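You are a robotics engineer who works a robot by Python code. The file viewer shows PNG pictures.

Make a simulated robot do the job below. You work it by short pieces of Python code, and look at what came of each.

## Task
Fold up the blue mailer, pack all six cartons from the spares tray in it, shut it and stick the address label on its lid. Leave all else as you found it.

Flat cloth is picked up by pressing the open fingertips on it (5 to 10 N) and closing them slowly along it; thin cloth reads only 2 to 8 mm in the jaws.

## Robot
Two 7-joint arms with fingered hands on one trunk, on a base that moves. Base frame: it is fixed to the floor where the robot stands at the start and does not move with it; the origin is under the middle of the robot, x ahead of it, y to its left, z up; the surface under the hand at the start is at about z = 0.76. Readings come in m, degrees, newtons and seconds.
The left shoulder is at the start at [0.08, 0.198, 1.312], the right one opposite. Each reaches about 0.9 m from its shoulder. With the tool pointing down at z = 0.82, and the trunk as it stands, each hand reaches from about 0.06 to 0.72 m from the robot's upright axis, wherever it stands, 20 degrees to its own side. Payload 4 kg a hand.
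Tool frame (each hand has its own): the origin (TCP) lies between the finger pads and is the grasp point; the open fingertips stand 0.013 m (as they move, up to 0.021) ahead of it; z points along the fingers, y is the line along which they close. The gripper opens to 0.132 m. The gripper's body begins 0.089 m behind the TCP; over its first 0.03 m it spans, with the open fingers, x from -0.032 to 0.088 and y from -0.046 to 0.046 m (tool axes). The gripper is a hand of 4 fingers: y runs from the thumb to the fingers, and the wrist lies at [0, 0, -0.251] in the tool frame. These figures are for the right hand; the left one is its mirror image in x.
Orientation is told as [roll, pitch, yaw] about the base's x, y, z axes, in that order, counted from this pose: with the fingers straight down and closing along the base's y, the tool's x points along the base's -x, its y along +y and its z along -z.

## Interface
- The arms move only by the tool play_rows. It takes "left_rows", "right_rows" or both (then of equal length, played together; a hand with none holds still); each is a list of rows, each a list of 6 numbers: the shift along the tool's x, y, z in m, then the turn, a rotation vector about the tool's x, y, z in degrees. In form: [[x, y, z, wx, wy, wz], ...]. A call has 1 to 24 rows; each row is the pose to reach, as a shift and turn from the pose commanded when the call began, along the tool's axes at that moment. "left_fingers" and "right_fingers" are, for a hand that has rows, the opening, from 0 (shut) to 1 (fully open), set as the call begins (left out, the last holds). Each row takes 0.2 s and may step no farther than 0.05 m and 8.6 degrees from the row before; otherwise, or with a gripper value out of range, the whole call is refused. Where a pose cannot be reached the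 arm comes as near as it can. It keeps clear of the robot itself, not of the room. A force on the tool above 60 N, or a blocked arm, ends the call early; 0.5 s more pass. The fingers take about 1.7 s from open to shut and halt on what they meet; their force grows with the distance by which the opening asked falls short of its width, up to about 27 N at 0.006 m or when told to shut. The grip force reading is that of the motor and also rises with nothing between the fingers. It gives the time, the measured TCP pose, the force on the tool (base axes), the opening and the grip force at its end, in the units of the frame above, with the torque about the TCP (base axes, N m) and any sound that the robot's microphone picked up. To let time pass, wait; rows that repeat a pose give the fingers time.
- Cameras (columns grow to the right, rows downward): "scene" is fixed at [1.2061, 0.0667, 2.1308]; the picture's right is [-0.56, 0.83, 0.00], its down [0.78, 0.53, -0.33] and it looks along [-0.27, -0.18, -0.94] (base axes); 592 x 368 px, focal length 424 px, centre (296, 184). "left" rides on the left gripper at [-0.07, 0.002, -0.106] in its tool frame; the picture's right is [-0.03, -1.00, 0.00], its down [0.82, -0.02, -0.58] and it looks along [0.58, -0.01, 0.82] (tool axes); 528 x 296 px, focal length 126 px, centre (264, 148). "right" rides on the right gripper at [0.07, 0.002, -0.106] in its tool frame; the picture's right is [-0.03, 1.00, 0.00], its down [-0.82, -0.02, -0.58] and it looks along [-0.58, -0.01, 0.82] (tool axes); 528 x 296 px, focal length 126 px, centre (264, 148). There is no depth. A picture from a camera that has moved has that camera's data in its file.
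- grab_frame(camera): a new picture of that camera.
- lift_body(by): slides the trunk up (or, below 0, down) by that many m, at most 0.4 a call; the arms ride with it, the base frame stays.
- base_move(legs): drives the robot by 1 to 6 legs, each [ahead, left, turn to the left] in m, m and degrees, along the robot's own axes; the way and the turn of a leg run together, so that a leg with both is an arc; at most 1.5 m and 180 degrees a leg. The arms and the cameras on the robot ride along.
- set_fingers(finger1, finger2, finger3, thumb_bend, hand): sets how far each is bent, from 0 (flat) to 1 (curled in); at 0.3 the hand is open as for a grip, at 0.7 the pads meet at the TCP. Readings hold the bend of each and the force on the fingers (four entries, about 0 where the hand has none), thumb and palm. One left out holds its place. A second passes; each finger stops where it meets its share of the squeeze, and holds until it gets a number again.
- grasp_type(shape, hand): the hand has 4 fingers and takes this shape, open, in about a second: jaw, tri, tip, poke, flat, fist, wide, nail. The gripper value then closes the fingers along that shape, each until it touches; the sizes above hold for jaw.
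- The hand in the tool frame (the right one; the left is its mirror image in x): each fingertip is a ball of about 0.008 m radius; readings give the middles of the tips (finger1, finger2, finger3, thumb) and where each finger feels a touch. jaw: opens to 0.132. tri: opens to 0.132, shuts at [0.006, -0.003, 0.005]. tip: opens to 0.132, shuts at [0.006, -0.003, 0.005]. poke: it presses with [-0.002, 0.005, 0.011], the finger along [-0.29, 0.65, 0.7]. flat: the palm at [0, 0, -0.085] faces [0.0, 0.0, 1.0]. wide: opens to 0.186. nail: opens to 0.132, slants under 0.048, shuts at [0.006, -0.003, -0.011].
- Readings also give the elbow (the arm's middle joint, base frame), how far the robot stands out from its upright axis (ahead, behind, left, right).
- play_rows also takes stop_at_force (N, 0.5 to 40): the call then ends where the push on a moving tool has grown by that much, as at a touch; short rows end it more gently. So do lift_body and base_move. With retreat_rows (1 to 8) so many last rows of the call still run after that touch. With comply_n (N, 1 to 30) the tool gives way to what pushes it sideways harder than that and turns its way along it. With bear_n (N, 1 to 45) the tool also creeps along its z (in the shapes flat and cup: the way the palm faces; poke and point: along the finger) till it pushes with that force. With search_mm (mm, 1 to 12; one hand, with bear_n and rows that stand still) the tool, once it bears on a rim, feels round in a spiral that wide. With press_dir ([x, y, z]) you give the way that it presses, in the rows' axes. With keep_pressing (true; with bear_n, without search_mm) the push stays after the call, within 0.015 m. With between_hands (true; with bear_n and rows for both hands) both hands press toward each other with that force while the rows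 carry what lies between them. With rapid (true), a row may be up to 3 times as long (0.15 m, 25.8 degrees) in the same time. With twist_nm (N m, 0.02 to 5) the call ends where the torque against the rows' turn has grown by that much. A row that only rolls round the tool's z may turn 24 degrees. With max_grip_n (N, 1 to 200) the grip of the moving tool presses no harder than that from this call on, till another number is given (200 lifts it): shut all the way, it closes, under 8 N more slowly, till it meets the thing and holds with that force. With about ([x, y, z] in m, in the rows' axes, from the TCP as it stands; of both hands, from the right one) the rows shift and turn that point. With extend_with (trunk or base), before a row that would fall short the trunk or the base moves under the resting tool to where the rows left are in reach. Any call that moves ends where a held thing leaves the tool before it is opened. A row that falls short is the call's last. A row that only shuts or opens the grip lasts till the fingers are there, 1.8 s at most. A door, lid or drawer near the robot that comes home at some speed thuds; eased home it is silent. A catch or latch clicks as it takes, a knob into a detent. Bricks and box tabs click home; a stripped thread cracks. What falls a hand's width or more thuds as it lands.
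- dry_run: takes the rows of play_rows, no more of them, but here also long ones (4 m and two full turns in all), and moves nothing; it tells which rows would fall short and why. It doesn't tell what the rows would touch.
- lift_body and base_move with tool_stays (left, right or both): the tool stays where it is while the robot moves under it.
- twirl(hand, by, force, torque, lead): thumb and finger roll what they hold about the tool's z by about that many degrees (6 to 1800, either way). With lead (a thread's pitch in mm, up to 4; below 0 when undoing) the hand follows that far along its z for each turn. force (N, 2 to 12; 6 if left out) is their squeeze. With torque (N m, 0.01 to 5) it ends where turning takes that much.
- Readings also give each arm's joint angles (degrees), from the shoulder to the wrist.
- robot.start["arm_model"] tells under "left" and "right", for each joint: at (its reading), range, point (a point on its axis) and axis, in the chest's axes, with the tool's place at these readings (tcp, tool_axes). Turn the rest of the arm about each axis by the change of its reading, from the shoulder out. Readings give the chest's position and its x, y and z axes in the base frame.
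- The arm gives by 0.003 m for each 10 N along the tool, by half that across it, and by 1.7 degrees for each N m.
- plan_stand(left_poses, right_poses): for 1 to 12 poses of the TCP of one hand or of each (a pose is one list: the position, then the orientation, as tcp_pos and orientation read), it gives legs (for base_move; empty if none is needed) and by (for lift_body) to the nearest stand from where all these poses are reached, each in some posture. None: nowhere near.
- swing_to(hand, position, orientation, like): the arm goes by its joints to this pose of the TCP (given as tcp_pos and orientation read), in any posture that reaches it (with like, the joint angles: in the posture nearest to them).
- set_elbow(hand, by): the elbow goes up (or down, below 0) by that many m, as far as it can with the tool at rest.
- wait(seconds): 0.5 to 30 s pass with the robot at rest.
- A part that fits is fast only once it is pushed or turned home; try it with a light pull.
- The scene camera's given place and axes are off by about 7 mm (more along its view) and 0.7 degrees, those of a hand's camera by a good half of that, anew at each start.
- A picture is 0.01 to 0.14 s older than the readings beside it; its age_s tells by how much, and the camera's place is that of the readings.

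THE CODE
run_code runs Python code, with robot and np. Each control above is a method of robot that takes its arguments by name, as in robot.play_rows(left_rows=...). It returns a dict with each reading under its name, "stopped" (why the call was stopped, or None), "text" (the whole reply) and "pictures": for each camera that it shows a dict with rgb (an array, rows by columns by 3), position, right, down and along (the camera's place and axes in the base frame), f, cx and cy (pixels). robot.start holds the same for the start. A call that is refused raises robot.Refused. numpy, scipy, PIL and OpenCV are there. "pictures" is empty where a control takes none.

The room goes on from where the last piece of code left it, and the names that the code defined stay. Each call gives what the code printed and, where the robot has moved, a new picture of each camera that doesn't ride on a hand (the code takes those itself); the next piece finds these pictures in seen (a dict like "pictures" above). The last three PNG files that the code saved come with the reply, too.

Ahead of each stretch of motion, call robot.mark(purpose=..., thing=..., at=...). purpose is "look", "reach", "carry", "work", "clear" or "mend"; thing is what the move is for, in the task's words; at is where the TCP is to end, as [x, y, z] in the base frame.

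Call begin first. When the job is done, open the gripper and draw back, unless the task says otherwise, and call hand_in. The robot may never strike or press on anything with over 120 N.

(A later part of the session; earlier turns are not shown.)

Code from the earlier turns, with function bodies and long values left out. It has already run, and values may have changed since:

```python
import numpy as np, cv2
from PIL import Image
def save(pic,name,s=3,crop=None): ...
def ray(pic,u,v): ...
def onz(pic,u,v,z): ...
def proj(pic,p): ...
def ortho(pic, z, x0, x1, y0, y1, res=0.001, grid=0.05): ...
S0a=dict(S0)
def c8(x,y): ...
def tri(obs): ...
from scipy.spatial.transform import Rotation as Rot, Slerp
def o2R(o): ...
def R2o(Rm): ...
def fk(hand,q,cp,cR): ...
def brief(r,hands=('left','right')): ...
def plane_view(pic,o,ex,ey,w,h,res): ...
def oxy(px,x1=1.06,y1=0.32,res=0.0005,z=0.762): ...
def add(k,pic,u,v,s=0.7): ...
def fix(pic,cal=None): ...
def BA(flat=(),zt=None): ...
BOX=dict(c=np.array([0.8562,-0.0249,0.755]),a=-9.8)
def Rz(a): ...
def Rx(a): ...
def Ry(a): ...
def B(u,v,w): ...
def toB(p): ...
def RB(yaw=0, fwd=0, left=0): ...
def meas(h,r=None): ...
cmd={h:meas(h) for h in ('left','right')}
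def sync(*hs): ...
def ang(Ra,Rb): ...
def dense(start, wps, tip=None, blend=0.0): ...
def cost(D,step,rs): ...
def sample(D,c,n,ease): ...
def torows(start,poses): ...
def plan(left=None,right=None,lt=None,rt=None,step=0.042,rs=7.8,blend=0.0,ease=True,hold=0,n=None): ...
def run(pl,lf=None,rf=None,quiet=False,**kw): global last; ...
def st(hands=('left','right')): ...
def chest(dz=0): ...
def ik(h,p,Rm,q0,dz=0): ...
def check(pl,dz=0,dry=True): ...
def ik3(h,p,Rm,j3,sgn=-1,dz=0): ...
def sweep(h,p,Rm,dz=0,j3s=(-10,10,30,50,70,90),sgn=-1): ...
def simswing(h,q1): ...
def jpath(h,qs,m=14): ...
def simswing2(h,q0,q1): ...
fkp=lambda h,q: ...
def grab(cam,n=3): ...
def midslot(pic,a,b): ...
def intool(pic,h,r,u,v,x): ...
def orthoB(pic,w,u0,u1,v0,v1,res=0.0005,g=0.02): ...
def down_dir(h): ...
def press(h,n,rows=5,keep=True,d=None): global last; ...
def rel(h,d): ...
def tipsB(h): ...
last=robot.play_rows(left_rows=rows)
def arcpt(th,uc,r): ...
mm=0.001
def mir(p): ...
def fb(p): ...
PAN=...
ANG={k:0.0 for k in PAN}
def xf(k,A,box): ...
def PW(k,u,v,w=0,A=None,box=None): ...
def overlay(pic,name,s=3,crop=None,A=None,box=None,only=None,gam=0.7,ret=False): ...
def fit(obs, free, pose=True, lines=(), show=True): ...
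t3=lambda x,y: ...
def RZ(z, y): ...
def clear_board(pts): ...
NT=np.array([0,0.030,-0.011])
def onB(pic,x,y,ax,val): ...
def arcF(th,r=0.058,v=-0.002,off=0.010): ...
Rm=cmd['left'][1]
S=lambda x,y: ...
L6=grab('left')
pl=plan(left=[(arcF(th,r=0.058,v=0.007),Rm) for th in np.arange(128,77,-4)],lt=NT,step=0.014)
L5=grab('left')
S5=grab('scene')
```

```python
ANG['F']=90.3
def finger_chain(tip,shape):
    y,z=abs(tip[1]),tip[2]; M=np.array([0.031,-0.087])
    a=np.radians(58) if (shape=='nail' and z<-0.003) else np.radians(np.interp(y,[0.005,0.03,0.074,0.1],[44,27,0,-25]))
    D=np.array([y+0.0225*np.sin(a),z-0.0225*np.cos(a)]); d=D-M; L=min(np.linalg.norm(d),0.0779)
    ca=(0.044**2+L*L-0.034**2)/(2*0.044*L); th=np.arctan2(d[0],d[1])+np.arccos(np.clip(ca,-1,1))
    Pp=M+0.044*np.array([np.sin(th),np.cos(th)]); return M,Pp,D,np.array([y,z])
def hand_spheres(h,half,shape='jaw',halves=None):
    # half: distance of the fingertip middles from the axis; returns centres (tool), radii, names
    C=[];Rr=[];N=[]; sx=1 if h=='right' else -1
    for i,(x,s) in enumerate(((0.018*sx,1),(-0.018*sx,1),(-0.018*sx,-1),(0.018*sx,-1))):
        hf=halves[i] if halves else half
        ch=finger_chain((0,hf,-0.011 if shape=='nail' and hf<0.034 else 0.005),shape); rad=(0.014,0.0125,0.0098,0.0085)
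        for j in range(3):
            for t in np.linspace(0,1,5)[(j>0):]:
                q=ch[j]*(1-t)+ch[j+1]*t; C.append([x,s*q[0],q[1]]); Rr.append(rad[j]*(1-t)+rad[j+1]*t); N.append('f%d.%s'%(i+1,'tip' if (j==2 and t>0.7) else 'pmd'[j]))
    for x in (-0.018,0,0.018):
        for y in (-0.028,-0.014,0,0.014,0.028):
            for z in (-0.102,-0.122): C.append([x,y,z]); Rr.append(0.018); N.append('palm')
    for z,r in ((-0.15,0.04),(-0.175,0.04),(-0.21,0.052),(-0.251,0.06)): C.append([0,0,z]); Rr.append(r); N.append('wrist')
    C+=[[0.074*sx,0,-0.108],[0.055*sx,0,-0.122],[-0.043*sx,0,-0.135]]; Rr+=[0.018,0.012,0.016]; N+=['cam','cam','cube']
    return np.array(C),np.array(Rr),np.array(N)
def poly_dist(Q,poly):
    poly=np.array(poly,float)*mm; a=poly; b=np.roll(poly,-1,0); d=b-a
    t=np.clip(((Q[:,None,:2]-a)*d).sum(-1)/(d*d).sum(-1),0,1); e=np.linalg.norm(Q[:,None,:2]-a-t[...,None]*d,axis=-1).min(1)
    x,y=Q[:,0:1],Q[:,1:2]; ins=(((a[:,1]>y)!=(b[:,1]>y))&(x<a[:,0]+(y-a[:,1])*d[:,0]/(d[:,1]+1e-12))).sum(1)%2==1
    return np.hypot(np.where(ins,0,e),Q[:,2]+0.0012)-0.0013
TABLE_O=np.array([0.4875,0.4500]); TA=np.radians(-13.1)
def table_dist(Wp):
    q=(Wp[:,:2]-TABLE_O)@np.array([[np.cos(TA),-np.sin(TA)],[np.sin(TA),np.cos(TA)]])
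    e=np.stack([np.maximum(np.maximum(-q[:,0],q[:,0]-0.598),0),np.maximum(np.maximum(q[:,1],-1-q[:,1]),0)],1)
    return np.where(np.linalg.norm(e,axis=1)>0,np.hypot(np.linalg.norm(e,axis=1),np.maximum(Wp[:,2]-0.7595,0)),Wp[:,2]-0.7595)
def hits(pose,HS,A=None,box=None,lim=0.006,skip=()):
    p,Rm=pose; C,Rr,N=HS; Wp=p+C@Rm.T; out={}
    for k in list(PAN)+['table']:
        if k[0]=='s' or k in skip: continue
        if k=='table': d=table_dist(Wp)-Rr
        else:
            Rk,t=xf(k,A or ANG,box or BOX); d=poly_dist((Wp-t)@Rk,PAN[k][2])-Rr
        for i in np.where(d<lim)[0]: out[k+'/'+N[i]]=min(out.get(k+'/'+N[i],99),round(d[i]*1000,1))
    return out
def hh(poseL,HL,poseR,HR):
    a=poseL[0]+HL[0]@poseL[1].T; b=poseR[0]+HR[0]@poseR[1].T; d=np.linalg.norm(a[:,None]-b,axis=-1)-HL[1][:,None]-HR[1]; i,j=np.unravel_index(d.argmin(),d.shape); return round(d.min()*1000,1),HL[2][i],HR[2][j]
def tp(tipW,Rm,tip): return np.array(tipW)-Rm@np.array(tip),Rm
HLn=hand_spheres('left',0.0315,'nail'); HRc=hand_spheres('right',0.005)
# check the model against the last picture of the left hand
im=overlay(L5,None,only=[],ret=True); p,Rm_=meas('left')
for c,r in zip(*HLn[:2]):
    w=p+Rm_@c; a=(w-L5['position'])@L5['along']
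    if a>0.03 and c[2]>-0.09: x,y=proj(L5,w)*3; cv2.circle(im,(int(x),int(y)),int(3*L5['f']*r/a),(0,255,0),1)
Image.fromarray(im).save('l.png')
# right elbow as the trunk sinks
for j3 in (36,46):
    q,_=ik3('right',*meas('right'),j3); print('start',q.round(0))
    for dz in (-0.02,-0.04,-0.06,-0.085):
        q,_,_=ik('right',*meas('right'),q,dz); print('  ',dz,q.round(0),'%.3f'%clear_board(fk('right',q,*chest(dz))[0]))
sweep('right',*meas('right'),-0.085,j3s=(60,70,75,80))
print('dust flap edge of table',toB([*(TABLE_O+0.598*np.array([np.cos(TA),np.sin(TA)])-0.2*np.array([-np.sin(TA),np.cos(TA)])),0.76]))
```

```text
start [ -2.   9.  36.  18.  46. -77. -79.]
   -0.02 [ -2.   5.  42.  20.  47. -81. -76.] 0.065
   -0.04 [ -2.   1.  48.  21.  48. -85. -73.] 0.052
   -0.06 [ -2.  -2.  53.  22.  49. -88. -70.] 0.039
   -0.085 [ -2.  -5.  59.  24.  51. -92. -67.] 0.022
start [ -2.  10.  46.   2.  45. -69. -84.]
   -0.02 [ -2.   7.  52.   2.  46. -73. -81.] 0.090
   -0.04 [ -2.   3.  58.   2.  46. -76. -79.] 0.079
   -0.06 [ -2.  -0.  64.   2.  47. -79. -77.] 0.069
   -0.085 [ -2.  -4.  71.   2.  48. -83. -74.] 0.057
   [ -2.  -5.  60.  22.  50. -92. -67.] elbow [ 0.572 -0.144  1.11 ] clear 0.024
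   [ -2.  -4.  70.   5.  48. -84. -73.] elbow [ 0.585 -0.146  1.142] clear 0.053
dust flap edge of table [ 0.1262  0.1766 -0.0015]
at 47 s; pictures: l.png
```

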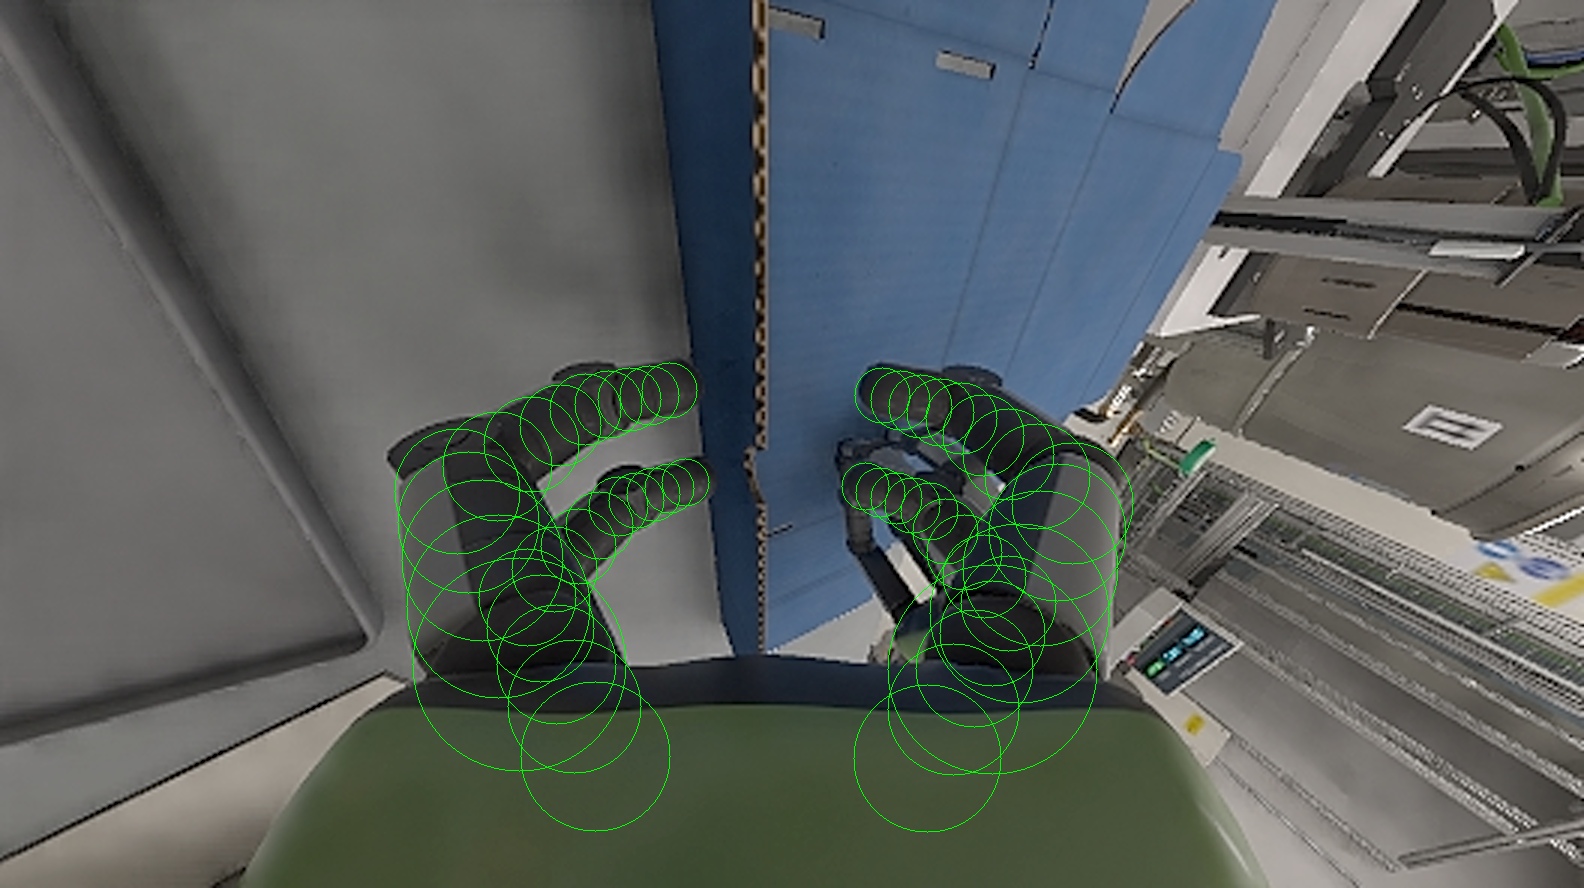

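```python
S0f=fix(S0a)
TC={n:onz(S0f,170+x/4,y/4,0.7595) for n,(x,y) in dict(NL=(1365,846),FL=(881,1357),FR=(69,497),NR=(558,127)).items()}
print({k:v[:2] for k,v in TC.items()})
d=TC['FL']-TC['FR']; TA=np.arctan2(-d[0],d[1]); TABLE_O=TC['FL'][:2]-0.598*np.array([np.cos(TA),np.sin(TA)]); print(np.degrees(TA),TABLE_O)
SH={h:fk(h,last[h+'_joint angles'],*chest())[0][1] for h in ('left','right')}; print(toB(SH['left']),toB(SH['right']))
NT=np.array([0,0.0315,-0.011])
res=[]
for az in (15,25,35,45):
  for pit in (30,40,50):
    for roll in (-20,0,20):
      z=[np.cos(np.radians(az))*np.cos(np.radians(pit)),-np.sin(np.radians(az))*np.cos(np.radians(pit)),-np.sin(np.radians(pit))]
      Rm=RZ(z,(0,0,-1))@Rz(roll)
      for u in (0.2,0.21,0.22,0.23):
        for v in (0.14,0.15,0.16):
          ps=tp(B(u,v,-0.016-0.018*abs(np.sin(np.radians(roll)))),Rm,NT)
          t12=[toB(ps[0]+Rm@(NT+[s,0,0])) for s in (-0.018,0.018)]
          # depth of the tips inside the flap's edge
          ed=np.array(PAN['dL'][2][:5])*mm; dep=[np.interp(t[0],ed[:,0],ed[:,1])-t[1] for t in t12]
          if min(dep)<0.006 or max(dep)<0.02: continue
          hi=hits(ps,HLn,lim=0.003)
          if hi: continue
          w=ps[0]-0.251*Rm[:,2]; hz=np.linalg.norm((w-SH['left'])[:2]); res.append((w[2]+np.sqrt(0.636**2-hz**2),az,pit,roll,u,v,*np.round(dep,3)))
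for r in sorted(res,reverse=True)[:12]: print(np.round(r,3))
```

```text
{'NL': array([0.493 , 0.4454]), 'FL': array([1.0689, 0.3083]), 'FR': array([ 0.8411, -0.6627]), 'NR': array([ 0.2575, -0.5168])}
-13.205330795873682 [0.4867 0.4449]
[-0.4067  0.2197  0.6685] [-0.4078 -0.1752  0.6688]
[ 1.33  25.    40.    20.     0.23   0.16   0.007  0.03 ]
[ 1.319 35.    50.    20.     0.22   0.15   0.02   0.03 ]
[ 1.319 35.    50.    20.     0.22   0.16   0.01   0.02 ]
[ 1.318 25.    50.    20.     0.23   0.16   0.008  0.029]
[ 1.315 35.    50.     0.     0.22   0.16   0.006  0.025]
[ 1.315 35.    40.    20.     0.23   0.15   0.019  0.036]
[ 1.314 35.    40.    20.     0.23   0.16   0.009  0.026]
[ 1.312 35.    40.     0.     0.23   0.16   0.006  0.031]
[ 1.309 35.    30.     0.     0.23   0.15   0.016  0.041]
[ 1.309 35.    30.    20.     0.23   0.16   0.009  0.027]
[ 1.308 35.    30.     0.     0.23   0.16   0.006  0.031]
[ 1.305 45.    40.    20.     0.22   0.14   0.032  0.037]
at 47 s; pictures: none, as the robot has not moved
```

```python
NB=np.array([0,-0.0315,-0.011])   # thumb-side fingertips, nail shape
def dirv(az,pit): return [np.cos(np.radians(az))*np.cos(np.radians(pit)),-np.sin(np.radians(az))*np.cos(np.radians(pit)),-np.sin(np.radians(pit))]
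Rs=RZ(dirv(30,42),(0,0,1))@Rz(20)
def Aof(th,dl=None,dd=None):
    A=dict(ANG); A['K']=th; A['lid']=min(th*0.6,9) if dl is None else dl; A['dL']=min(th*0.4,5) if dd is None else dd; return A
Rrel0=Rz(BOX['a']).T@Rs
z=np.array([-0.62,-0.78,0]); y=np.array([0,0,1.]); z/=np.linalg.norm(z); Rrel1=np.stack([np.cross(y,z),y,z],1)
def back_pose(th):
    A=Aof(th); Rk,t=xf('lid',A,BOX); s=np.clip(th/82,0,1)
    Rr=Rrel0@Rot.from_rotvec(Rot.from_matrix(Rrel0.T@Rrel1).as_rotvec()*s).as_matrix()
    Rm=Rk@Rr; Rd,_=xf('dL',A,BOX); n=Rd[:,2]
    c=PW('dL',227+8*s,158,-2.5,A)-n*(0.0085+0.018*abs(Rm[:,0]@n))
    return tp(c,Rm,NB),A
q=np.array([-5,10,20,25,20,-40,30.])
for th in (0,5,10,20,30,40,50,60,70,76,82):
    ps,A=back_pose(th); w=ps[0]-0.251*ps[1][:,2]; hz=np.linalg.norm((w-SH['left'])[:2])
    q,ep,er=ik('left',*ps,q,-0.107)
    print(th,toB(ps[0]).round(3),'max trunk %.3f'%(w[2]+np.sqrt(0.636**2-hz**2)),q.round(0),'%.1f'%ep,hits(ps,HLn,A,lim=0.003),'| R',hits(meas('right'),HRc,A,skip=('base','table')),hh(ps,HLn,meas('right'),HRc))
for u,v,w in ((0.2,0.215,0.01),(0.205,0.205,-0.022),(0.215,0.185,-0.022),(0.227,0.158,-0.022)):
    print(u,v,w,hits(tp(B(u,v,w),Rs,NB),HLn,lim=0.006))
```

```text
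0 [ 0.246  0.135 -0.001] max trunk 1.333 [  1.  31.   4.  35.  53. -40. -68.] 0.0 {'dL/f3.d': np.float64(2.0), 'dL/f3.tip': np.float64(-0.0)} | R {} (np.float64(165.8), np.str_('cam'), np.str_('f2.p'))
5 [0.243 0.134 0.021] max trunk 1.343 [  4.  28.   3.  41.  67. -44. -84.] 0.0 {'dL/f3.d': np.float64(2.7), 'dL/f3.tip': np.float64(-0.0)} | R {} (np.float64(173.9), np.str_('cam'), np.str_('f2.p'))
10 [0.237 0.134 0.043] max trunk 1.348 [  7.  27.   1.  44.  80. -49. -98.] 0.0 {'dL/f3.tip': np.float64(0.0)} | R {} (np.float64(183.3), np.str_('cam'), np.str_('f2.p'))
20 [0.22  0.134 0.075] max trunk 1.340 [  11.   30.   -2.   43.   98.  -65. -116.] 0.0 {'dL/f3.tip': np.float64(0.0), 'dL/f4.tip': np.float64(1.9)} | R {} (np.float64(200.2), np.str_('f1.m'), np.str_('f2.p'))
30 [0.2   0.134 0.099] max trunk 1.325 [  14.   36.   -4.   37.  106.  -81. -125.] 0.0 {'dL/f3.tip': np.float64(-0.0), 'dL/f4.tip': np.float64(0.1)} | R {} (np.float64(195.7), np.str_('f1.m'), np.str_('f2.p'))
40 [0.178 0.136 0.117] max trunk 1.313 [  16.   43.   -7.   30.  110.  -95. -132.] 0.0 {'dL/f3.tip': np.float64(1.0), 'dL/f4.tip': np.float64(-0.0)} | R {} (np.float64(195.4), np.str_('f1.m'), np.str_('f2.p'))
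50 [0.153 0.138 0.131] max trunk 1.316 [  17.   44.   -5.   32.  109. -107. -135.] 0.0 {'dL/f3.tip': np.float64(1.4), 'dL/f4.tip': np.float64(0.0)} | R {} (np.float64(196.6), np.str_('f1.tip'), np.str_('f2.p'))
60 [0.126 0.141 0.14 ] max trunk 1.340 [  18.   38.   -0.   41.  109. -118. -134.] 0.0 {'dL/f3.tip': np.float64(1.1), 'dL/f4.tip': np.float64(0.0)} | R {} (np.float64(199.6), np.str_('f1.tip'), np.str_('f2.p'))
70 [0.099 0.145 0.145] max trunk 1.389 [  17.   30.    6.   52.  108. -128. -131.] 0.0 {'dL/f3.tip': np.float64(0.1), 'dL/f4.tip': np.float64(-0.0)} | R {} (np.float64(203.3), np.str_('f2.tip'), np.str_('f2.p'))
76 [0.083 0.148 0.146] max trunk 1.428 [  16.   26.   10.   59.  106. -133. -130.] 0.0 {'dL/f3.tip': np.float64(-0.0), 'dL/f4.tip': np.float64(0.8)} | R {} (np.float64(202.9), np.str_('f2.tip'), np.str_('f2.p'))
82 [0.068 0.15  0.145] max trunk 1.471 [  15.   20.   13.   67.  105. -137. -130.] 0.0 {'dL/f3.tip': np.float64(-0.0), 'dL/f4.tip': np.float64(2.0)} | R {} (np.float64(203.6), np.str_('f2.tip'), np.str_('f2.p'))
0.2 0.215 0.01 {}
0.205 0.205 -0.022 {}
0.215 0.185 -0.022 {'eKL/f4.p': np.float64(5.4)}
0.227 0.158 -0.022 {}
at 47 s; pictures: none, as the robot has not moved
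```

```python
z0=np.array(dirv(30,42)); z1=np.array([-0.01,-0.78,-0.62])
def back_pose(th):
    A=Aof(th); Rk,t=xf('lid',A,BOX); s=np.clip(th/82,0,1); Rd,_=xf('dL',A,BOX); n=Rd[:,2]
    Rm=RZ(z0*(1-s**1.3)+z1*s**1.3,n@Rz(BOX['a']))@Rz(20*(1-s)**2)
    c=PW('dL',226+9*s,159-2*s,-2.5,A)-n*(0.0085+0.018*abs(Rm[:,0]@n))
    return tp(c,Rm,NB),A
q=np.array([-5,10,20,25,20,-40,30.])
for th in (0,5,10,20,30,40,50,60,70,76,82):
    ps,A=back_pose(th); w=ps[0]-0.251*ps[1][:,2]; hz=np.linalg.norm((w-SH['left'])[:2])
    q,ep,er=ik('left',*ps,q,-0.1)
    print(th,toB(ps[0]).round(3),'max trunk %.3f'%(w[2]+np.sqrt(0.636**2-hz**2)),q.round(0),'%.1f'%ep,{k:float(v) for k,v in hits(ps,HLn,A,lim=0.003).items()})
sync('left'); Rm=cmd['left'][1]; p0=cmd['left'][0]
hov=tp(B(0.195,0.215,0.115),Rs,NB)
Rmid=RB(180,33,-10)
pl=plan(left=[(p0+[0,0,0.055],Rm),(B(0.06,0.13,0.16),Rmid),hov],blend=0.03); check(pl)
print([ {k:float(v) for k,v in hits(ps,HLn).items()} for ps in pl['left'] if hits(ps,HLn)],min(hh(ps,HLn,meas('right'),HRc)[0] for ps in pl['left']))
```

```text
0 [ 0.245  0.136 -0.001] max trunk 1.334 [  1.  33.   2.  33.  54. -39. -71.] 0.0 {'dL/f3.d': 2.0, 'dL/f3.tip': -0.0}
5 [0.243 0.133 0.017] max trunk 1.351 [  1.  29.   6.  39.  52. -44. -72.] 0.0 {'dL/f3.d': 1.0, 'dL/f3.tip': -0.0}
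10 [0.237 0.13  0.033] max trunk 1.370 [  2.  26.   9.  44.  51. -51. -77.] 0.0 {'dL/f3.m': 1.9, 'dL/f3.d': 0.3, 'dL/f3.tip': -0.0}
20 [0.219 0.127 0.058] max trunk 1.404 [  3.  21.  12.  52.  54. -63. -92.] 0.0 {'dL/f3.m': -1.9, 'dL/f3.d': -0.7, 'dL/f3.tip': -0.2}
30 [0.199 0.127 0.077] max trunk 1.429 [   5.   19.   14.   57.   59.  -74. -107.] 0.0 {'dL/f3.m': -5.0, 'dL/f3.d': 0.1, 'dL/f3.tip': 0.0, 'dL/f4.tip': 3.0}
40 [0.176 0.131 0.095] max trunk 1.449 [   7.   18.   16.   60.   66.  -86. -119.] 0.0 {'dL/f3.p': 2.8, 'dL/f3.m': -5.5, 'dL/f3.d': 1.6, 'dL/f3.tip': 0.0, 'dL/f4.tip': 2.3}
50 [0.152 0.135 0.113] max trunk 1.463 [   9.   17.   18.   61.   73.  -98. -125.] 0.0 {'dL/f3.p': -0.9, 'dL/f3.m': -1.4, 'dL/f3.tip': -0.0, 'dL/f4.tip': 1.6}
60 [0.127 0.139 0.128] max trunk 1.471 [  11.   17.   20.   61.   82. -110. -128.] 0.0 {'dL/f3.p': -0.9, 'dL/f3.tip': -0.0, 'dL/f4.tip': 0.8}
70 [0.1   0.143 0.14 ] max trunk 1.473 [  13.   17.   22.   59.   91. -122. -129.] 0.0 {'dL/f3.tip': -0.0, 'dL/f4.tip': 0.3}
76 [0.083 0.146 0.144] max trunk 1.472 [  14.   17.   23.   58.   97. -128. -130.] 0.0 {'dL/f3.tip': -0.0, 'dL/f4.tip': 0.1}
82 [0.066 0.149 0.147] max trunk 1.468 [  15.   17.   24.   56.  102. -135. -131.] 0.0 {'dL/f3.tip': -0.0, 'dL/f4.tip': 0.0}
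left 20 rows; ik err [0.003 0.001 0.107] q end [  8.  11.  38.  24.  57. -48. -71.]
every row is in reach
left fingertips at the last pose, as now bent (base frame): [[1.099, 0.092, 0.918], [1.128, 0.113, 0.925], [1.112, 0.154, 0.883], [1.085, 0.133, 0.873]]
[] 53.9
at 47 s; pictures: scene
```

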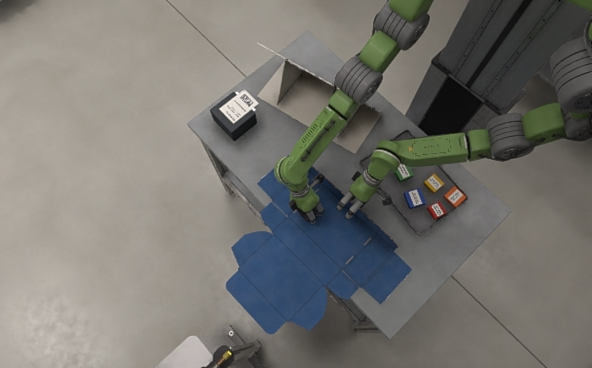

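```python
def mixR(Ra,Rb,s): return Ra@Rot.from_rotvec(Rot.from_matrix(Ra.T@Rb).as_rotvec()*s).as_matrix()
def back_pose(th):
    A=Aof(th); Rk,t=xf('lid',A,BOX); s=np.clip(th/82,0,1); Rd,_=xf('dL',A,BOX); n=Rd[:,2]
    Rm=mixR(RZ(z0*(1-s**1.3)+z1*s**1.3,n@Rz(BOX['a']))@Rz(20*(1-s)**2),Rk@mixR(Rrel0,Rrel1,s),0.55)
    c=PW('dL',226+9*s,159-2*s,-2.5,A)-n*(0.0085+0.018*abs(Rm[:,0]@n))
    return tp(c,Rm,NB),A
fh=lambda d:{k:float(v) for k,v in d.items()}
for th in (0,10,20,30,40,50,60,70,82):
    ps,A=back_pose(th); w=ps[0]-0.251*ps[1][:,2]; hz=np.linalg.norm((w-SH['left'])[:2])
    print(th,'max trunk %.3f'%(w[2]+np.sqrt(0.636**2-hz**2)),fh(hits(ps,HLn,A,lim=0.001)))
robot.mark(purpose='reach',thing='blue mailer',at=hov[0].tolist())
run(pl)
last=robot.set_elbow(hand='right',by=0.035); st(); print(last['right_elbow'],last.get('right_still pressing with'))
L5=grab('left'); overlay(L5,'l.png')
```

```text
0 max trunk 1.334 {'dL/f3.tip': -0.0}
10 max trunk 1.361 {'dL/f3.tip': -0.0}
20 max trunk 1.374 {'dL/f3.tip': 0.0}
30 max trunk 1.378 {'dL/f3.tip': 0.0}
40 max trunk 1.380 {'dL/f3.tip': 0.0}
50 max trunk 1.387 {'dL/f3.tip': 0.0, 'dL/f4.tip': 0.8}
60 max trunk 1.403 {'dL/f3.tip': 0.0, 'dL/f4.tip': 0.2}
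70 max trunk 1.429 {'dL/f3.tip': -0.0, 'dL/f4.tip': 0.2}
82 max trunk 1.470 {'dL/f3.tip': -0.0}
t 51.9 stopped: None | chest z 1.4298 |  []
  left B [0.2122 0.1915 0.1297] err mm [-1.7 -0.2  0.1] 0.5deg F_B [ 0.9  0.8 -0.1] open 0.0472 gf 0.1 ff [0.1, 0.0, 0.0, 0.0, 0.0, 0.0] q [8.4, 8.9, 39.8, 24.6, 57.0, -47.7, -71.7]
t 52.8 stopped: None | chest z 1.4323 |  []
  left B [0.2124 0.1911 0.1302] err mm [-1.4 -0.6  0.6] 0.5deg F_B [ 0.7 -0.2  0.4] open 0.0472 gf 0.1 ff [0.0, 0.1, 0.1, 0.0, 0.1, 0.0] q [8.3, 9.5, 39.0, 24.4, 57.2, -47.3, -72.2]
  right B [ 0.0247 -0.0674  0.0121] err mm [ 1.4  1.  -0.8] 0.3deg F_B [-1.4 -1.4 23. ] open 0.0 gf 27.2 ff [0.0, 0.0, 0.0, 0.0, 0.0, 0.0] q [-1.7, 10.0, 40.6, 9.9, 46.0, -73.0, -81.5]
  board clearance 0.090
[0.6104, -0.1534, 1.1899] None
at 53 s; pictures: scene, l.png
```

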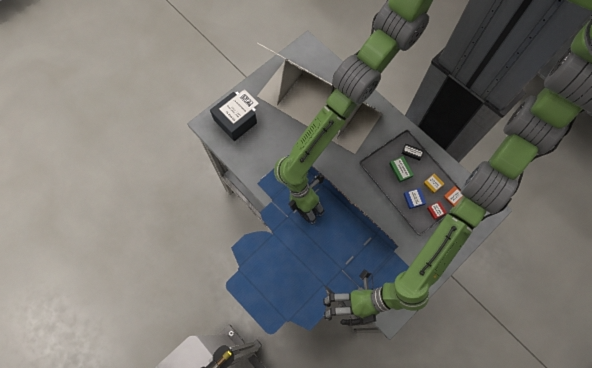

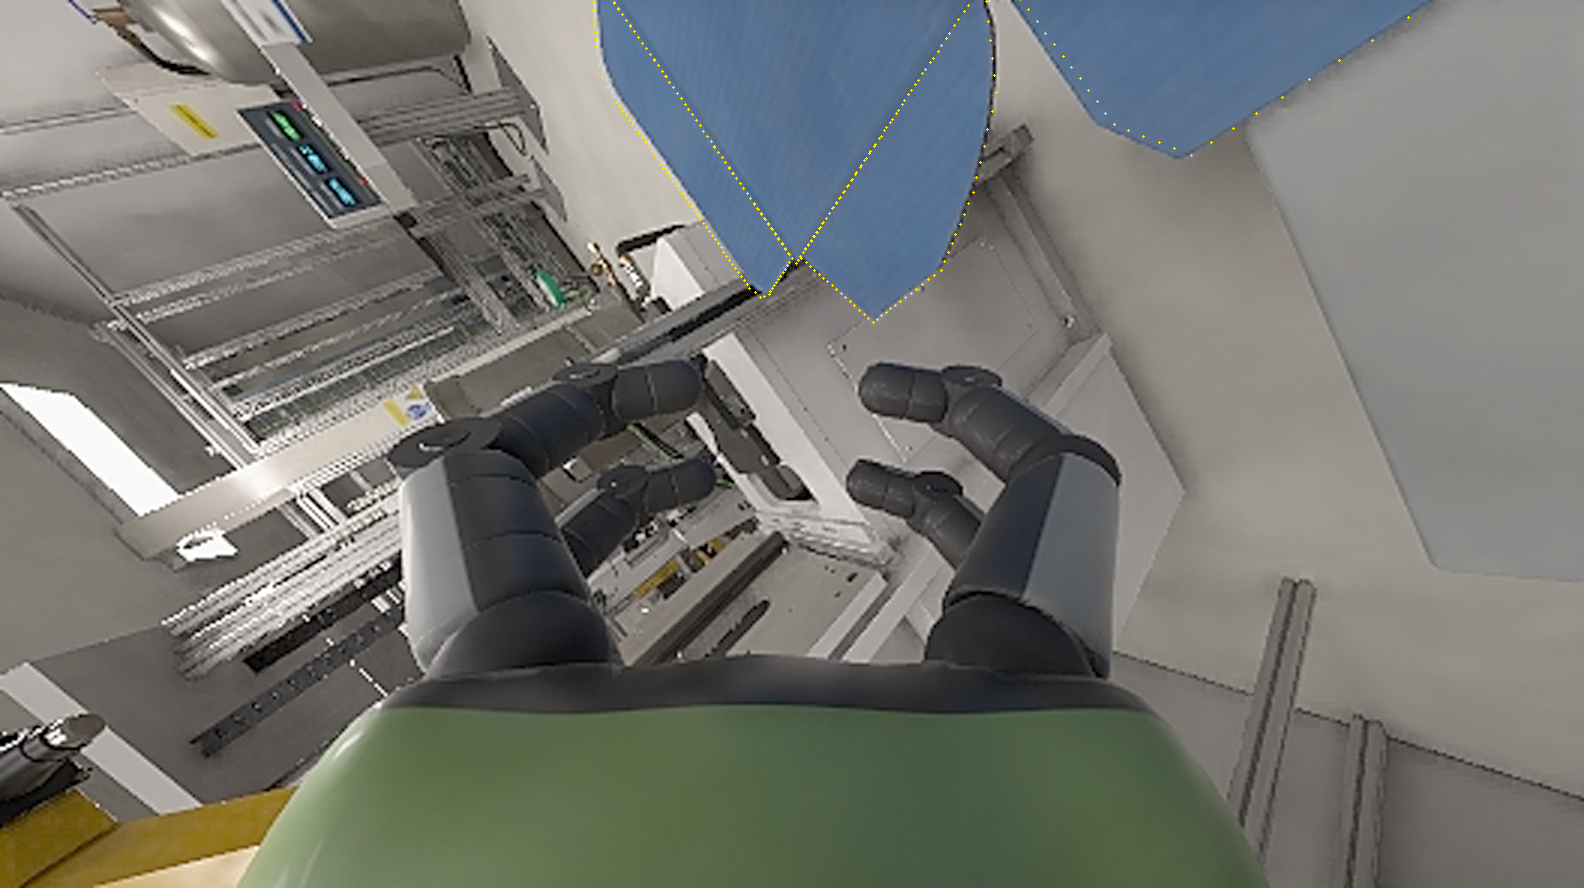

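```python
q=np.array(last['right_joint angles'])
for dz in (-0.02,-0.04,-0.06,-0.08,-0.1):
    q,_,_=ik('right',*meas('right'),q,dz); c=clear_board(fk('right',q,*chest(dz))[0])
print(q.round(0),c)
by=-0.1 if c>0.025 else -0.07
robot.mark(purpose='reach',thing='blue mailer',at=(meas('left')[0]+[0,0,by]).tolist())
last=robot.lift_body(by=by,tool_stays='right'); sync(); st(); print(last['right_elbow'])
L5=grab('left'); overlay(L5,'l.png')
```

```text
[ -2.  -7.  69.  12.  50. -89. -69.] 0.03515546681718912
t 55.9 stopped: None | chest z 1.3911 |  []
  left B [0.213  0.1903 0.0738] err mm [0. 0. 0.] 0.0deg F_B [-0.5  0.3  0.4] open 0.0472 gf 0.1 ff [0.0, 0.0, 0.0, 0.0, 0.1, 0.1] q [8.4, 12.4, 30.8, 29.5, 57.4, -47.2, -72.5]
  right B [ 0.0247 -0.0672  0.0122] err mm [0. 0. 0.] 0.0deg F_B [-0.1 -2.2 17.9] open 0.0 gf 26.7 ff [0.1, 0.1, 0.1, 0.0, 0.0, 0.0] q [-1.8, 0.2, 53.4, 15.2, 47.7, -82.4, -74.3]
  board clearance 0.061
[0.5881, -0.1484, 1.1526]
at 56 s; pictures: scene, l.png
```

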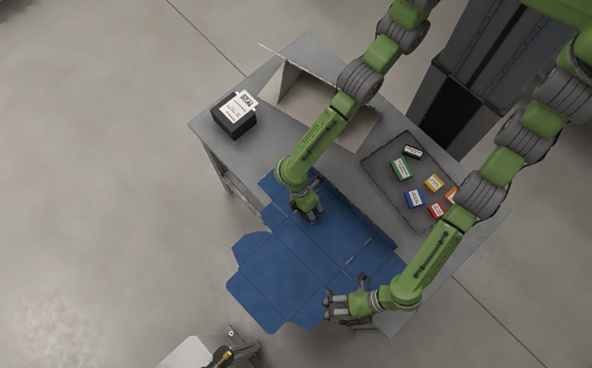

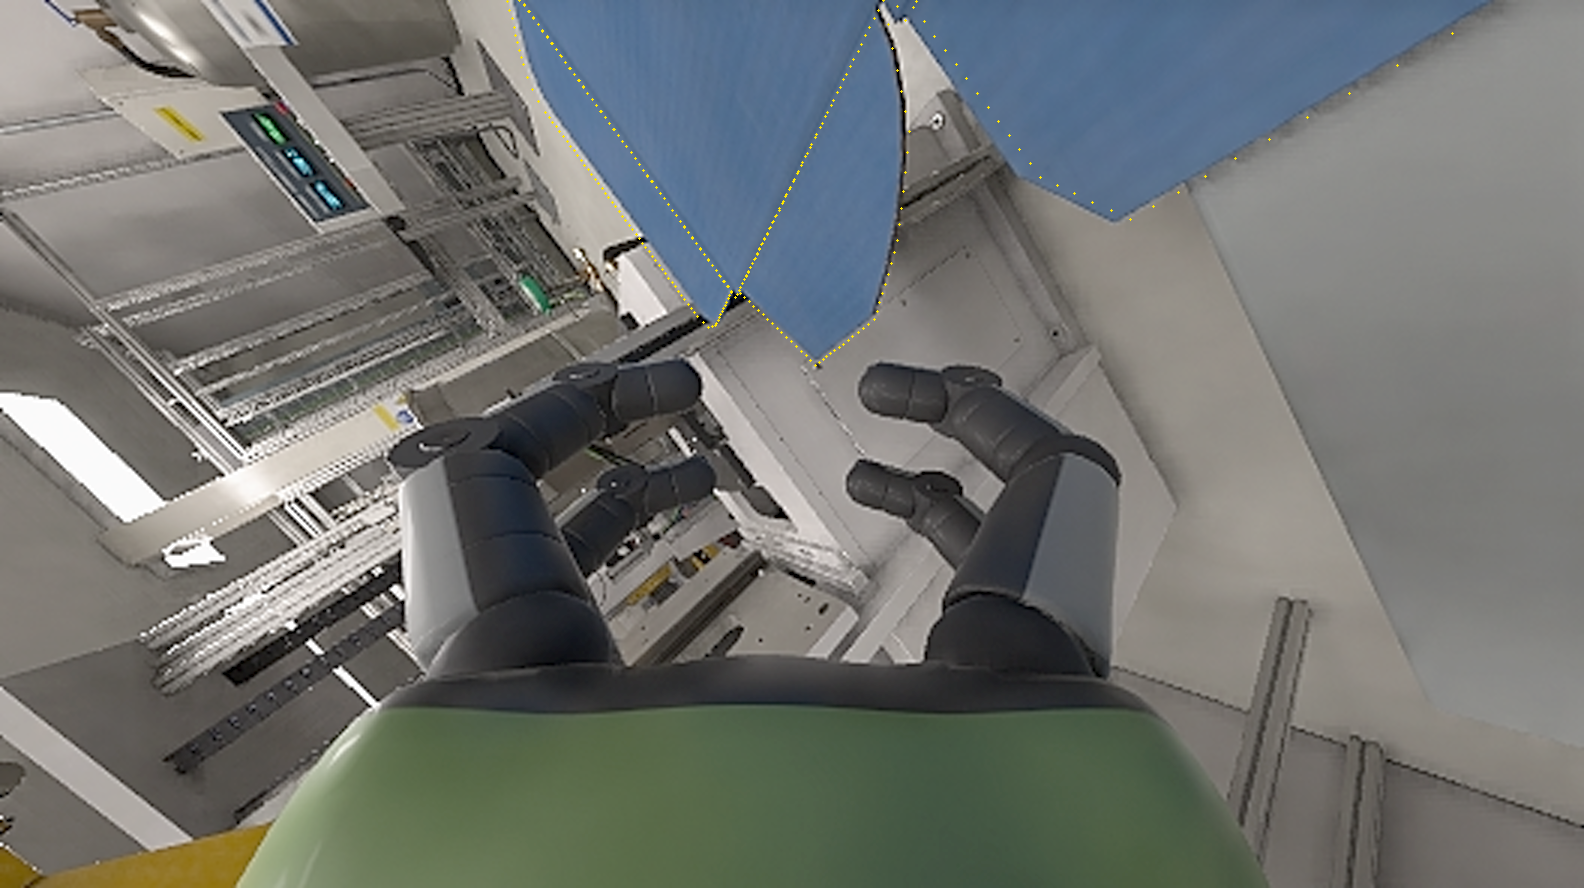

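```python
print(last['text'][:300],'...',last['text'][-700:])
ps0,_=back_pose(0); ps0=(ps0[0]-[0,0,0.003],ps0[1])
way=[tp(B(0.2,0.21,0.0),Rs,NB),tp(B(0.208,0.198,-0.02),Rs,NB),ps0]
pl=plan(left=way,step=0.02,blend=0.012); check(pl)
```

```text
time_s: 55.9
left_tcp_pos: [1.1124, 0.1159, 0.8353]
left_orientation: [46.6, 15.0, -144.9]
left_wrist_force: [-0.4, 0.4, 0.4]
left_ft_torque: [0.0, 0.02, -0.01]
left_opening: 0.0472
left_grasp_force: 0.1
left_shape: nail
left_bend: [0.6, 0.6, 0.6, 0.43]
left_finger forces: [0.0, 0.0, 0.0, 0.0, 0.1,  ... opening: 0.0
right_grasp_force: 26.7
right_shape: jaw
right_bend: [0.71, 0.71, 0.72, 0.72]
right_finger forces: [0.1, 0.1, 0.1, 0.0, 0.0, 0.0]
right_fingertips: [[0.0189, 0.0059, 0.0052], [-0.0182, 0.0061, 0.0049], [-0.0183, -0.0028, 0.003], [0.0192, -0.0017, 0.0028]]
right_joint angles: [-1.8, 0.2, 53.4, 15.2, 47.7, -82.4, -74.3]
right_elbow: [0.5881, -0.1484, 1.1526]
right hand out of reach, approached as far as the arm can: row 1
trunk travel left (down, up): [-0.799, 0.041]
robot x, y, heading: [0.3941, 0.0876, -11.5]
stands out: [0.731, 0.275, 0.328, 0.275]
chest position: [0.3956, 0.0887, 1.3911]
chest axes: [[0.9796, -0.2008, -0.0007], [0.2008, 0.9796, -0.0003], [0.0007, 0.0002, 1.0]]
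left 8 rows; ik err [22.442  3.401  0.319] q end [ -0.  46. -12.  19.  71. -23. -99.]
left hand would fall short: row 5, 6, 7, 8 (row 5: the arm is stretched; short by 0.019 m and 0.0 degrees; the last pose is in reach with the trunk moved by -0.15 m; with extend_with the robot looks for a place from which the rows are in reach)
left fingertips at the last pose, as now bent (base frame): [[1.12, 0.031, 0.783], [1.148, 0.052, 0.791], [1.133, 0.093, 0.749], [1.105, 0.073, 0.739]]
at 56 s; pictures: scene
```

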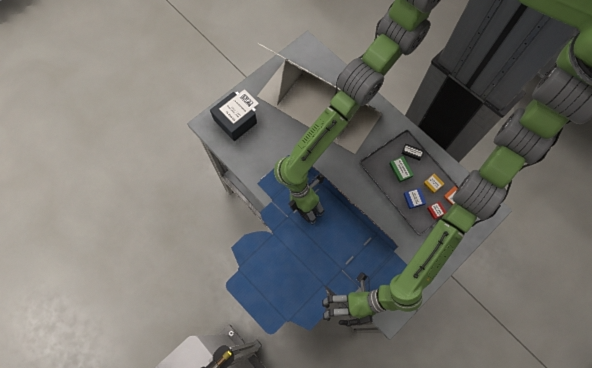

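```python
robot.mark(purpose='reach',thing='blue mailer',at=(meas('left')[0]+[0,0,-0.06]).tolist())
last=robot.lift_body(by=-0.06,tool_stays='right'); sync(); st(); print(last['right_elbow'],[l for l in last['text'].split('\n') if 'reach' in l or 'short' in l])
way=[tp(B(0.206,0.2,-0.02),Rs,NB),ps0]
pl=plan(left=way,step=0.02,blend=0.012); check(pl)
```

```text
t 57.5 stopped: None | chest z 1.3355 |  []
  left B [0.2144 0.191  0.0124] err mm [0. 0. 0.] 0.0deg F_B [-0.1 -0.7 -0.4] open 0.0472 gf 0.0 ff [0.0, 0.0, 0.0, 0.1, 0.1, 0.0] q [8.4, 13.9, 26.2, 32.9, 57.3, -47.4, -72.2]
  right B [ 0.027  -0.0688  0.014 ] err mm [0. 0. 0.] 0.0deg F_B [-0.4  0.1  3.6] open 0.0 gf 27.1 ff [0.1, 0.1, 0.0, 0.1, 0.0, 0.0] q [-1.8, -7.8, 65.9, 19.3, 50.6, -92.5, -66.7]
  board clearance 0.025
[0.5693, -0.1461, 1.1104] []
left 5 rows; ik err [0.003 0.001 0.303] q end [  1.  32.  10.  23.  59. -35. -79.]
every row is in reach
left fingertips at the last pose, as now bent (base frame): [[1.118, 0.031, 0.785], [1.147, 0.051, 0.792], [1.131, 0.093, 0.75], [1.103, 0.072, 0.741]]
at 58 s; pictures: scene
```

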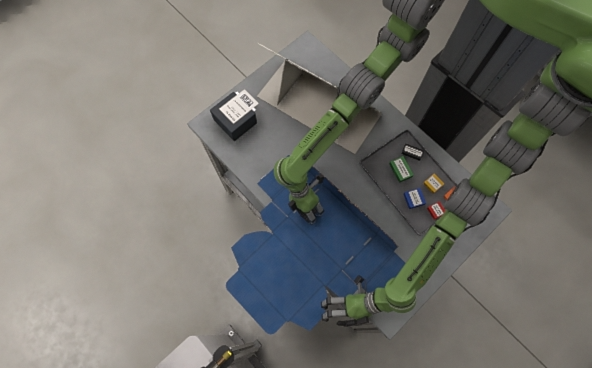

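```python
robot.mark(purpose='work',thing='blue mailer',at=meas('right')[0].tolist())
press('right',24,rows=3)
sync('left'); pl=plan(left=way,step=0.018,blend=0.012)
robot.mark(purpose='reach',thing='blue mailer',at=ps0[0].tolist())
run(pl); print(tipsB('left'))
L5=grab('left'); overlay(L5,'l.png'); S5=grab('scene'); overlay(S5,'s.png',6,(215,140,430,345))
```

```text
t 58.6 stopped: None | chest z 1.3358 |  []
  right B [ 0.0264 -0.069   0.0134] err mm [0. 0. 0.] 0.0deg F_B [-7.2 -1.3 24.3] open 0.0 gf 26.8 ff [0.1, 0.0, 0.0, 0.0, 0.0, 0.0] q [-1.6, -6.5, 64.5, 18.9, 50.7, -92.1, -67.4]
  board clearance 0.025
t 60.2 stopped: None | chest z 1.3357 |  []
  left B [ 0.2449  0.1355 -0.004 ] err mm [ 0.  -0.1 -0.1] 0.3deg F_B [ 0.9 -0.6  0. ] open 0.0472 gf 0.1 ff [0.1, 0.0, 0.1, 0.0, 0.1, 0.0] q [1.2, 32.4, 9.2, 22.4, 58.7, -34.6, -78.9]
[[ 0.2365  0.1078  0.0205]
 [ 0.2618  0.1328  0.0276]
 [ 0.2378  0.1712 -0.0143]
 [ 0.2143  0.1456 -0.0238]]
at 60 s; pictures: scene, l.png, s.png
```

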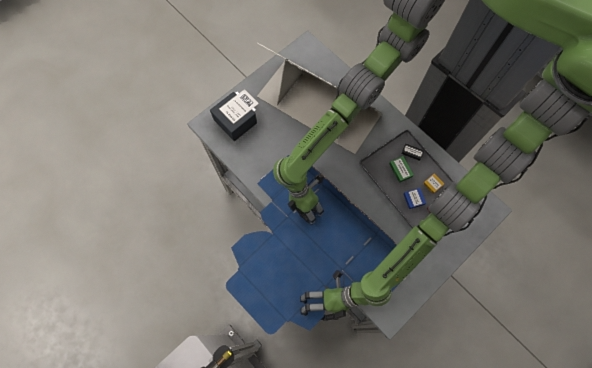

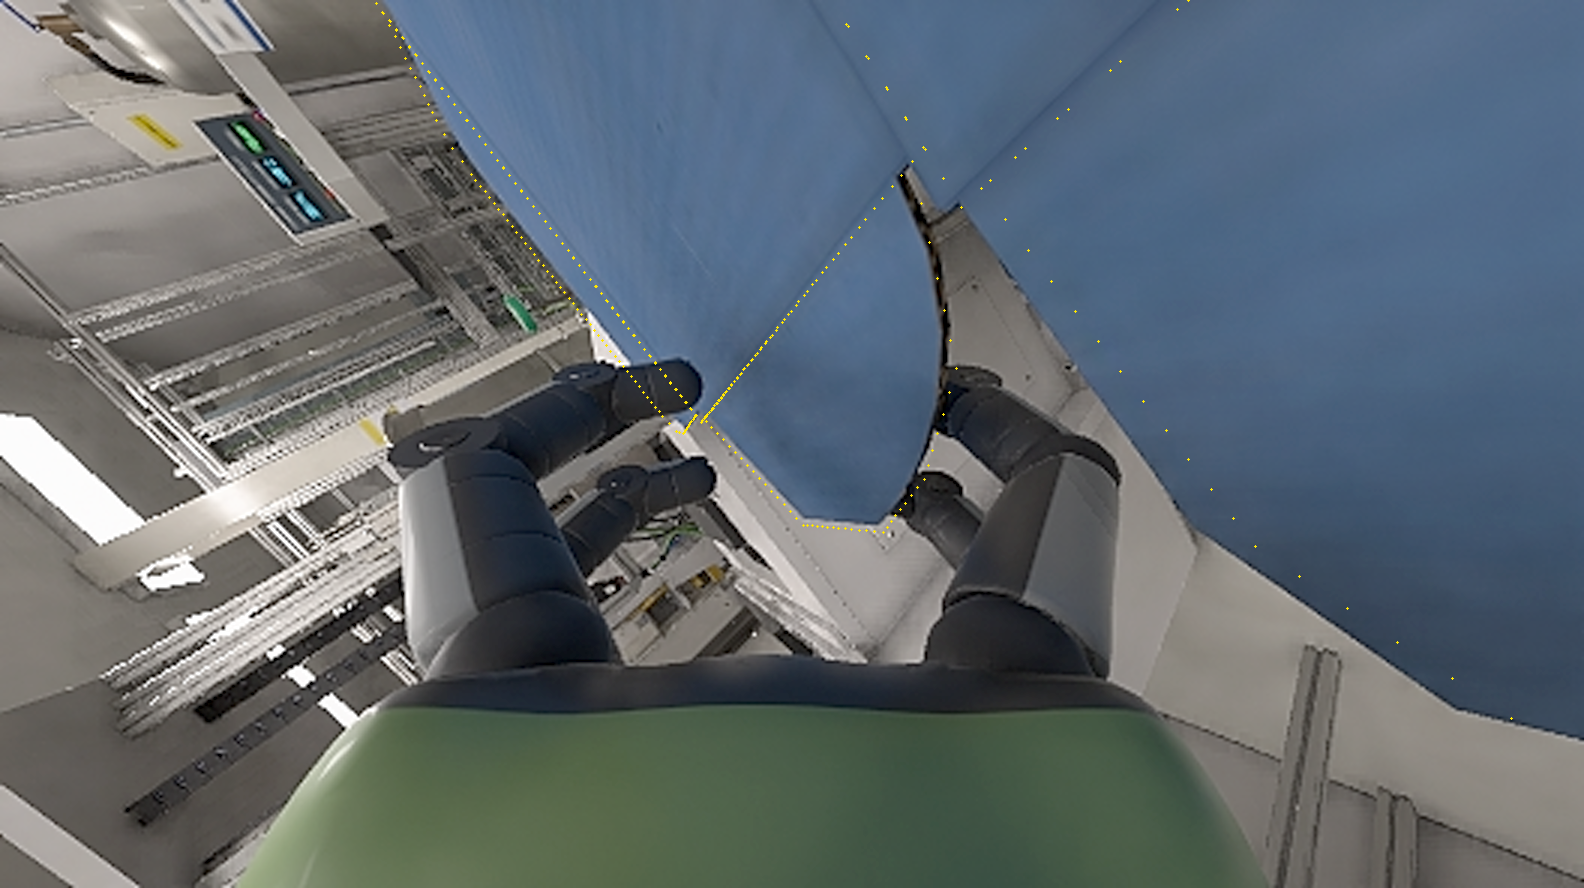

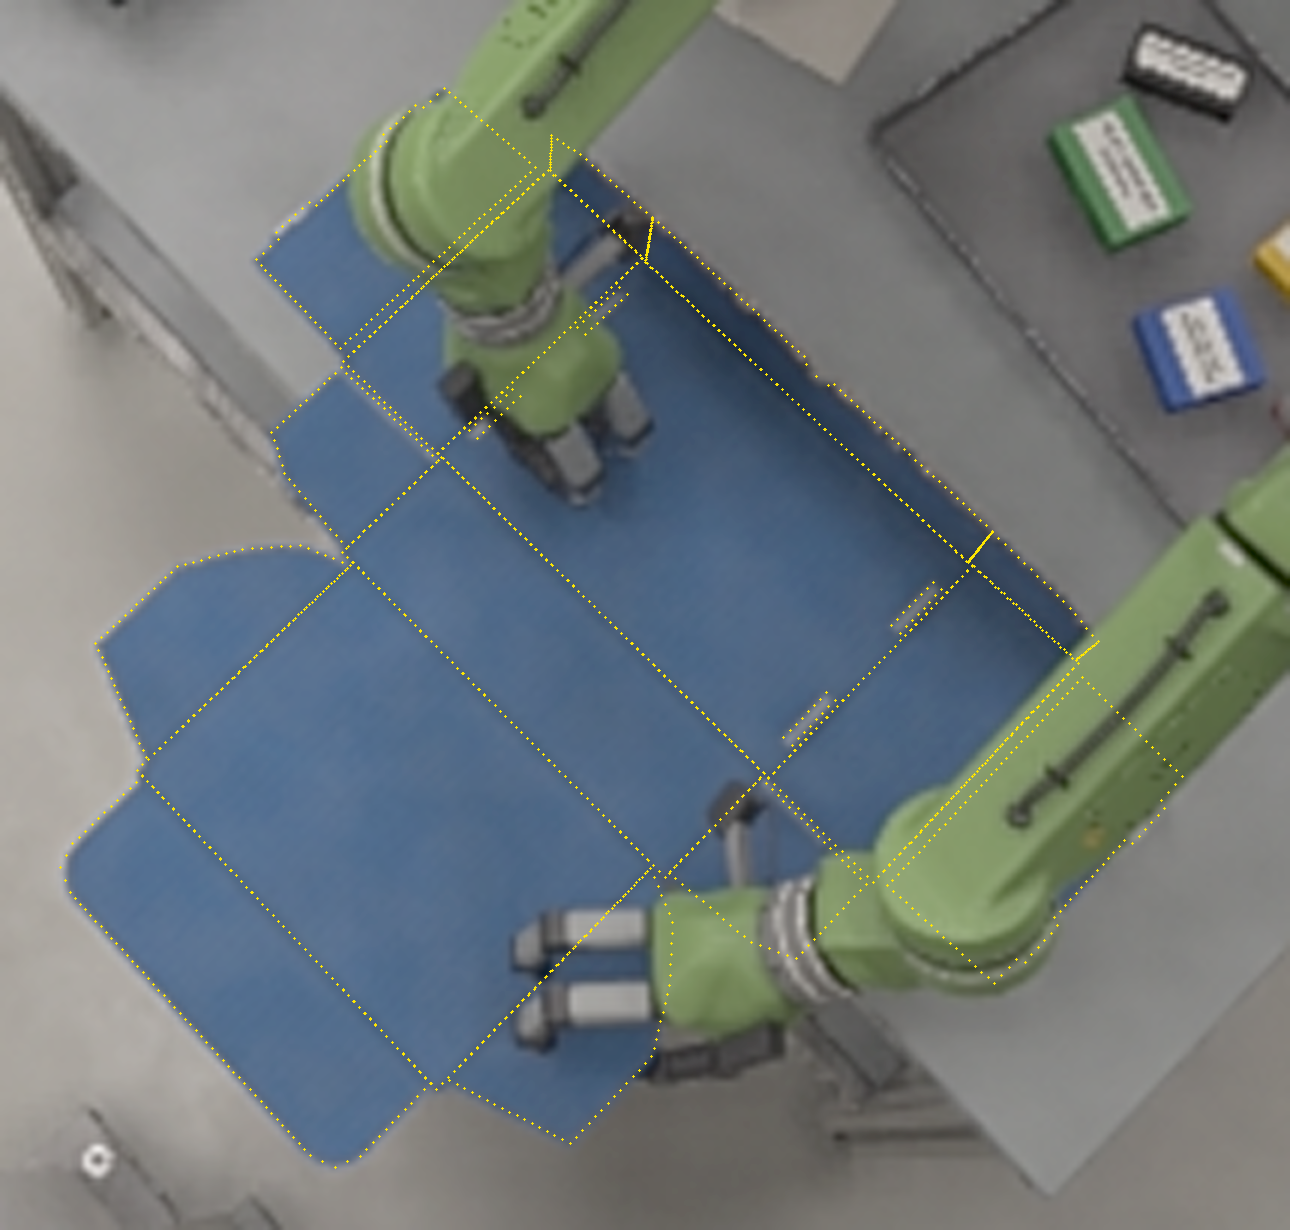

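```python
_hs=hand_spheres
def hand_spheres(h,half,shape='jaw',halves=None):
    C,Rr,N=_hs(h,half,shape,halves); sx=1 if h=='right' else -1
    return np.vstack([C,[[-0.041*sx,0,-0.103],[-0.042*sx,0,-0.12]]]),np.r_[Rr,0.013,0.014],np.r_[N,['cube','cube']]
HLn=hand_spheres('left',0.0315,'nail'); HRc=hand_spheres('right',0.005)
BOX['c']=B(0.002,0,0)
pl=plan(left=[back_pose(th)[0] for th in np.arange(3,46,3)],step=0.014,rs=5); check(pl)
robot.mark(purpose='work',thing='blue mailer',at=pl['left'][-1][0].tolist())
run(pl); st(('right',)); ANG.update(Aof(45))
L5=grab('left'); overlay(L5,'l.png'); S5=grab('scene'); overlay(S5,'s.png',6,(215,140,430,345)); R5=grab('right'); overlay(R5,'r.png')
```

```text
left 17 rows; ik err [0.001 0.001 0.302] q end [  14.   26.   13.   42.   92.  -94. -130.]
every row is in reach
left fingertips at the last pose, as now bent (base frame): [[1.019, 0.074, 0.88], [1.038, 0.061, 0.908], [1.09, 0.084, 0.885], [1.072, 0.095, 0.856]]
t 64.1 stopped: None | chest z 1.3356 |  []
  left B [0.1651 0.1334 0.1148] err mm [ 0.6  0.1 -0.8] 0.3deg F_B [ 0.8  1.5 -2.4] open 0.0465 gf 0.0 ff [0.0, 0.0, 2.3, 0.0, 0.0, 0.0] q [14.2, 25.8, 12.7, 42.9, 91.8, -94.4, -129.6]
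t 64.1 stopped: None | chest z 1.3356 |  []
  right B [ 0.0251 -0.0696  0.0127] err mm [ 0.7 -0.6 -0.7] 0.2deg F_B [-5.8 -2.5 23.5] open 0.0 gf 27.4 ff [0.0, 0.0, 0.0, 0.0, 0.0, 0.1] q [-1.5, -6.6, 64.6, 19.0, 50.7, -92.0, -67.4]
  board clearance 0.025
at 64 s; pictures: scene, l.png, s.png, r.png
```

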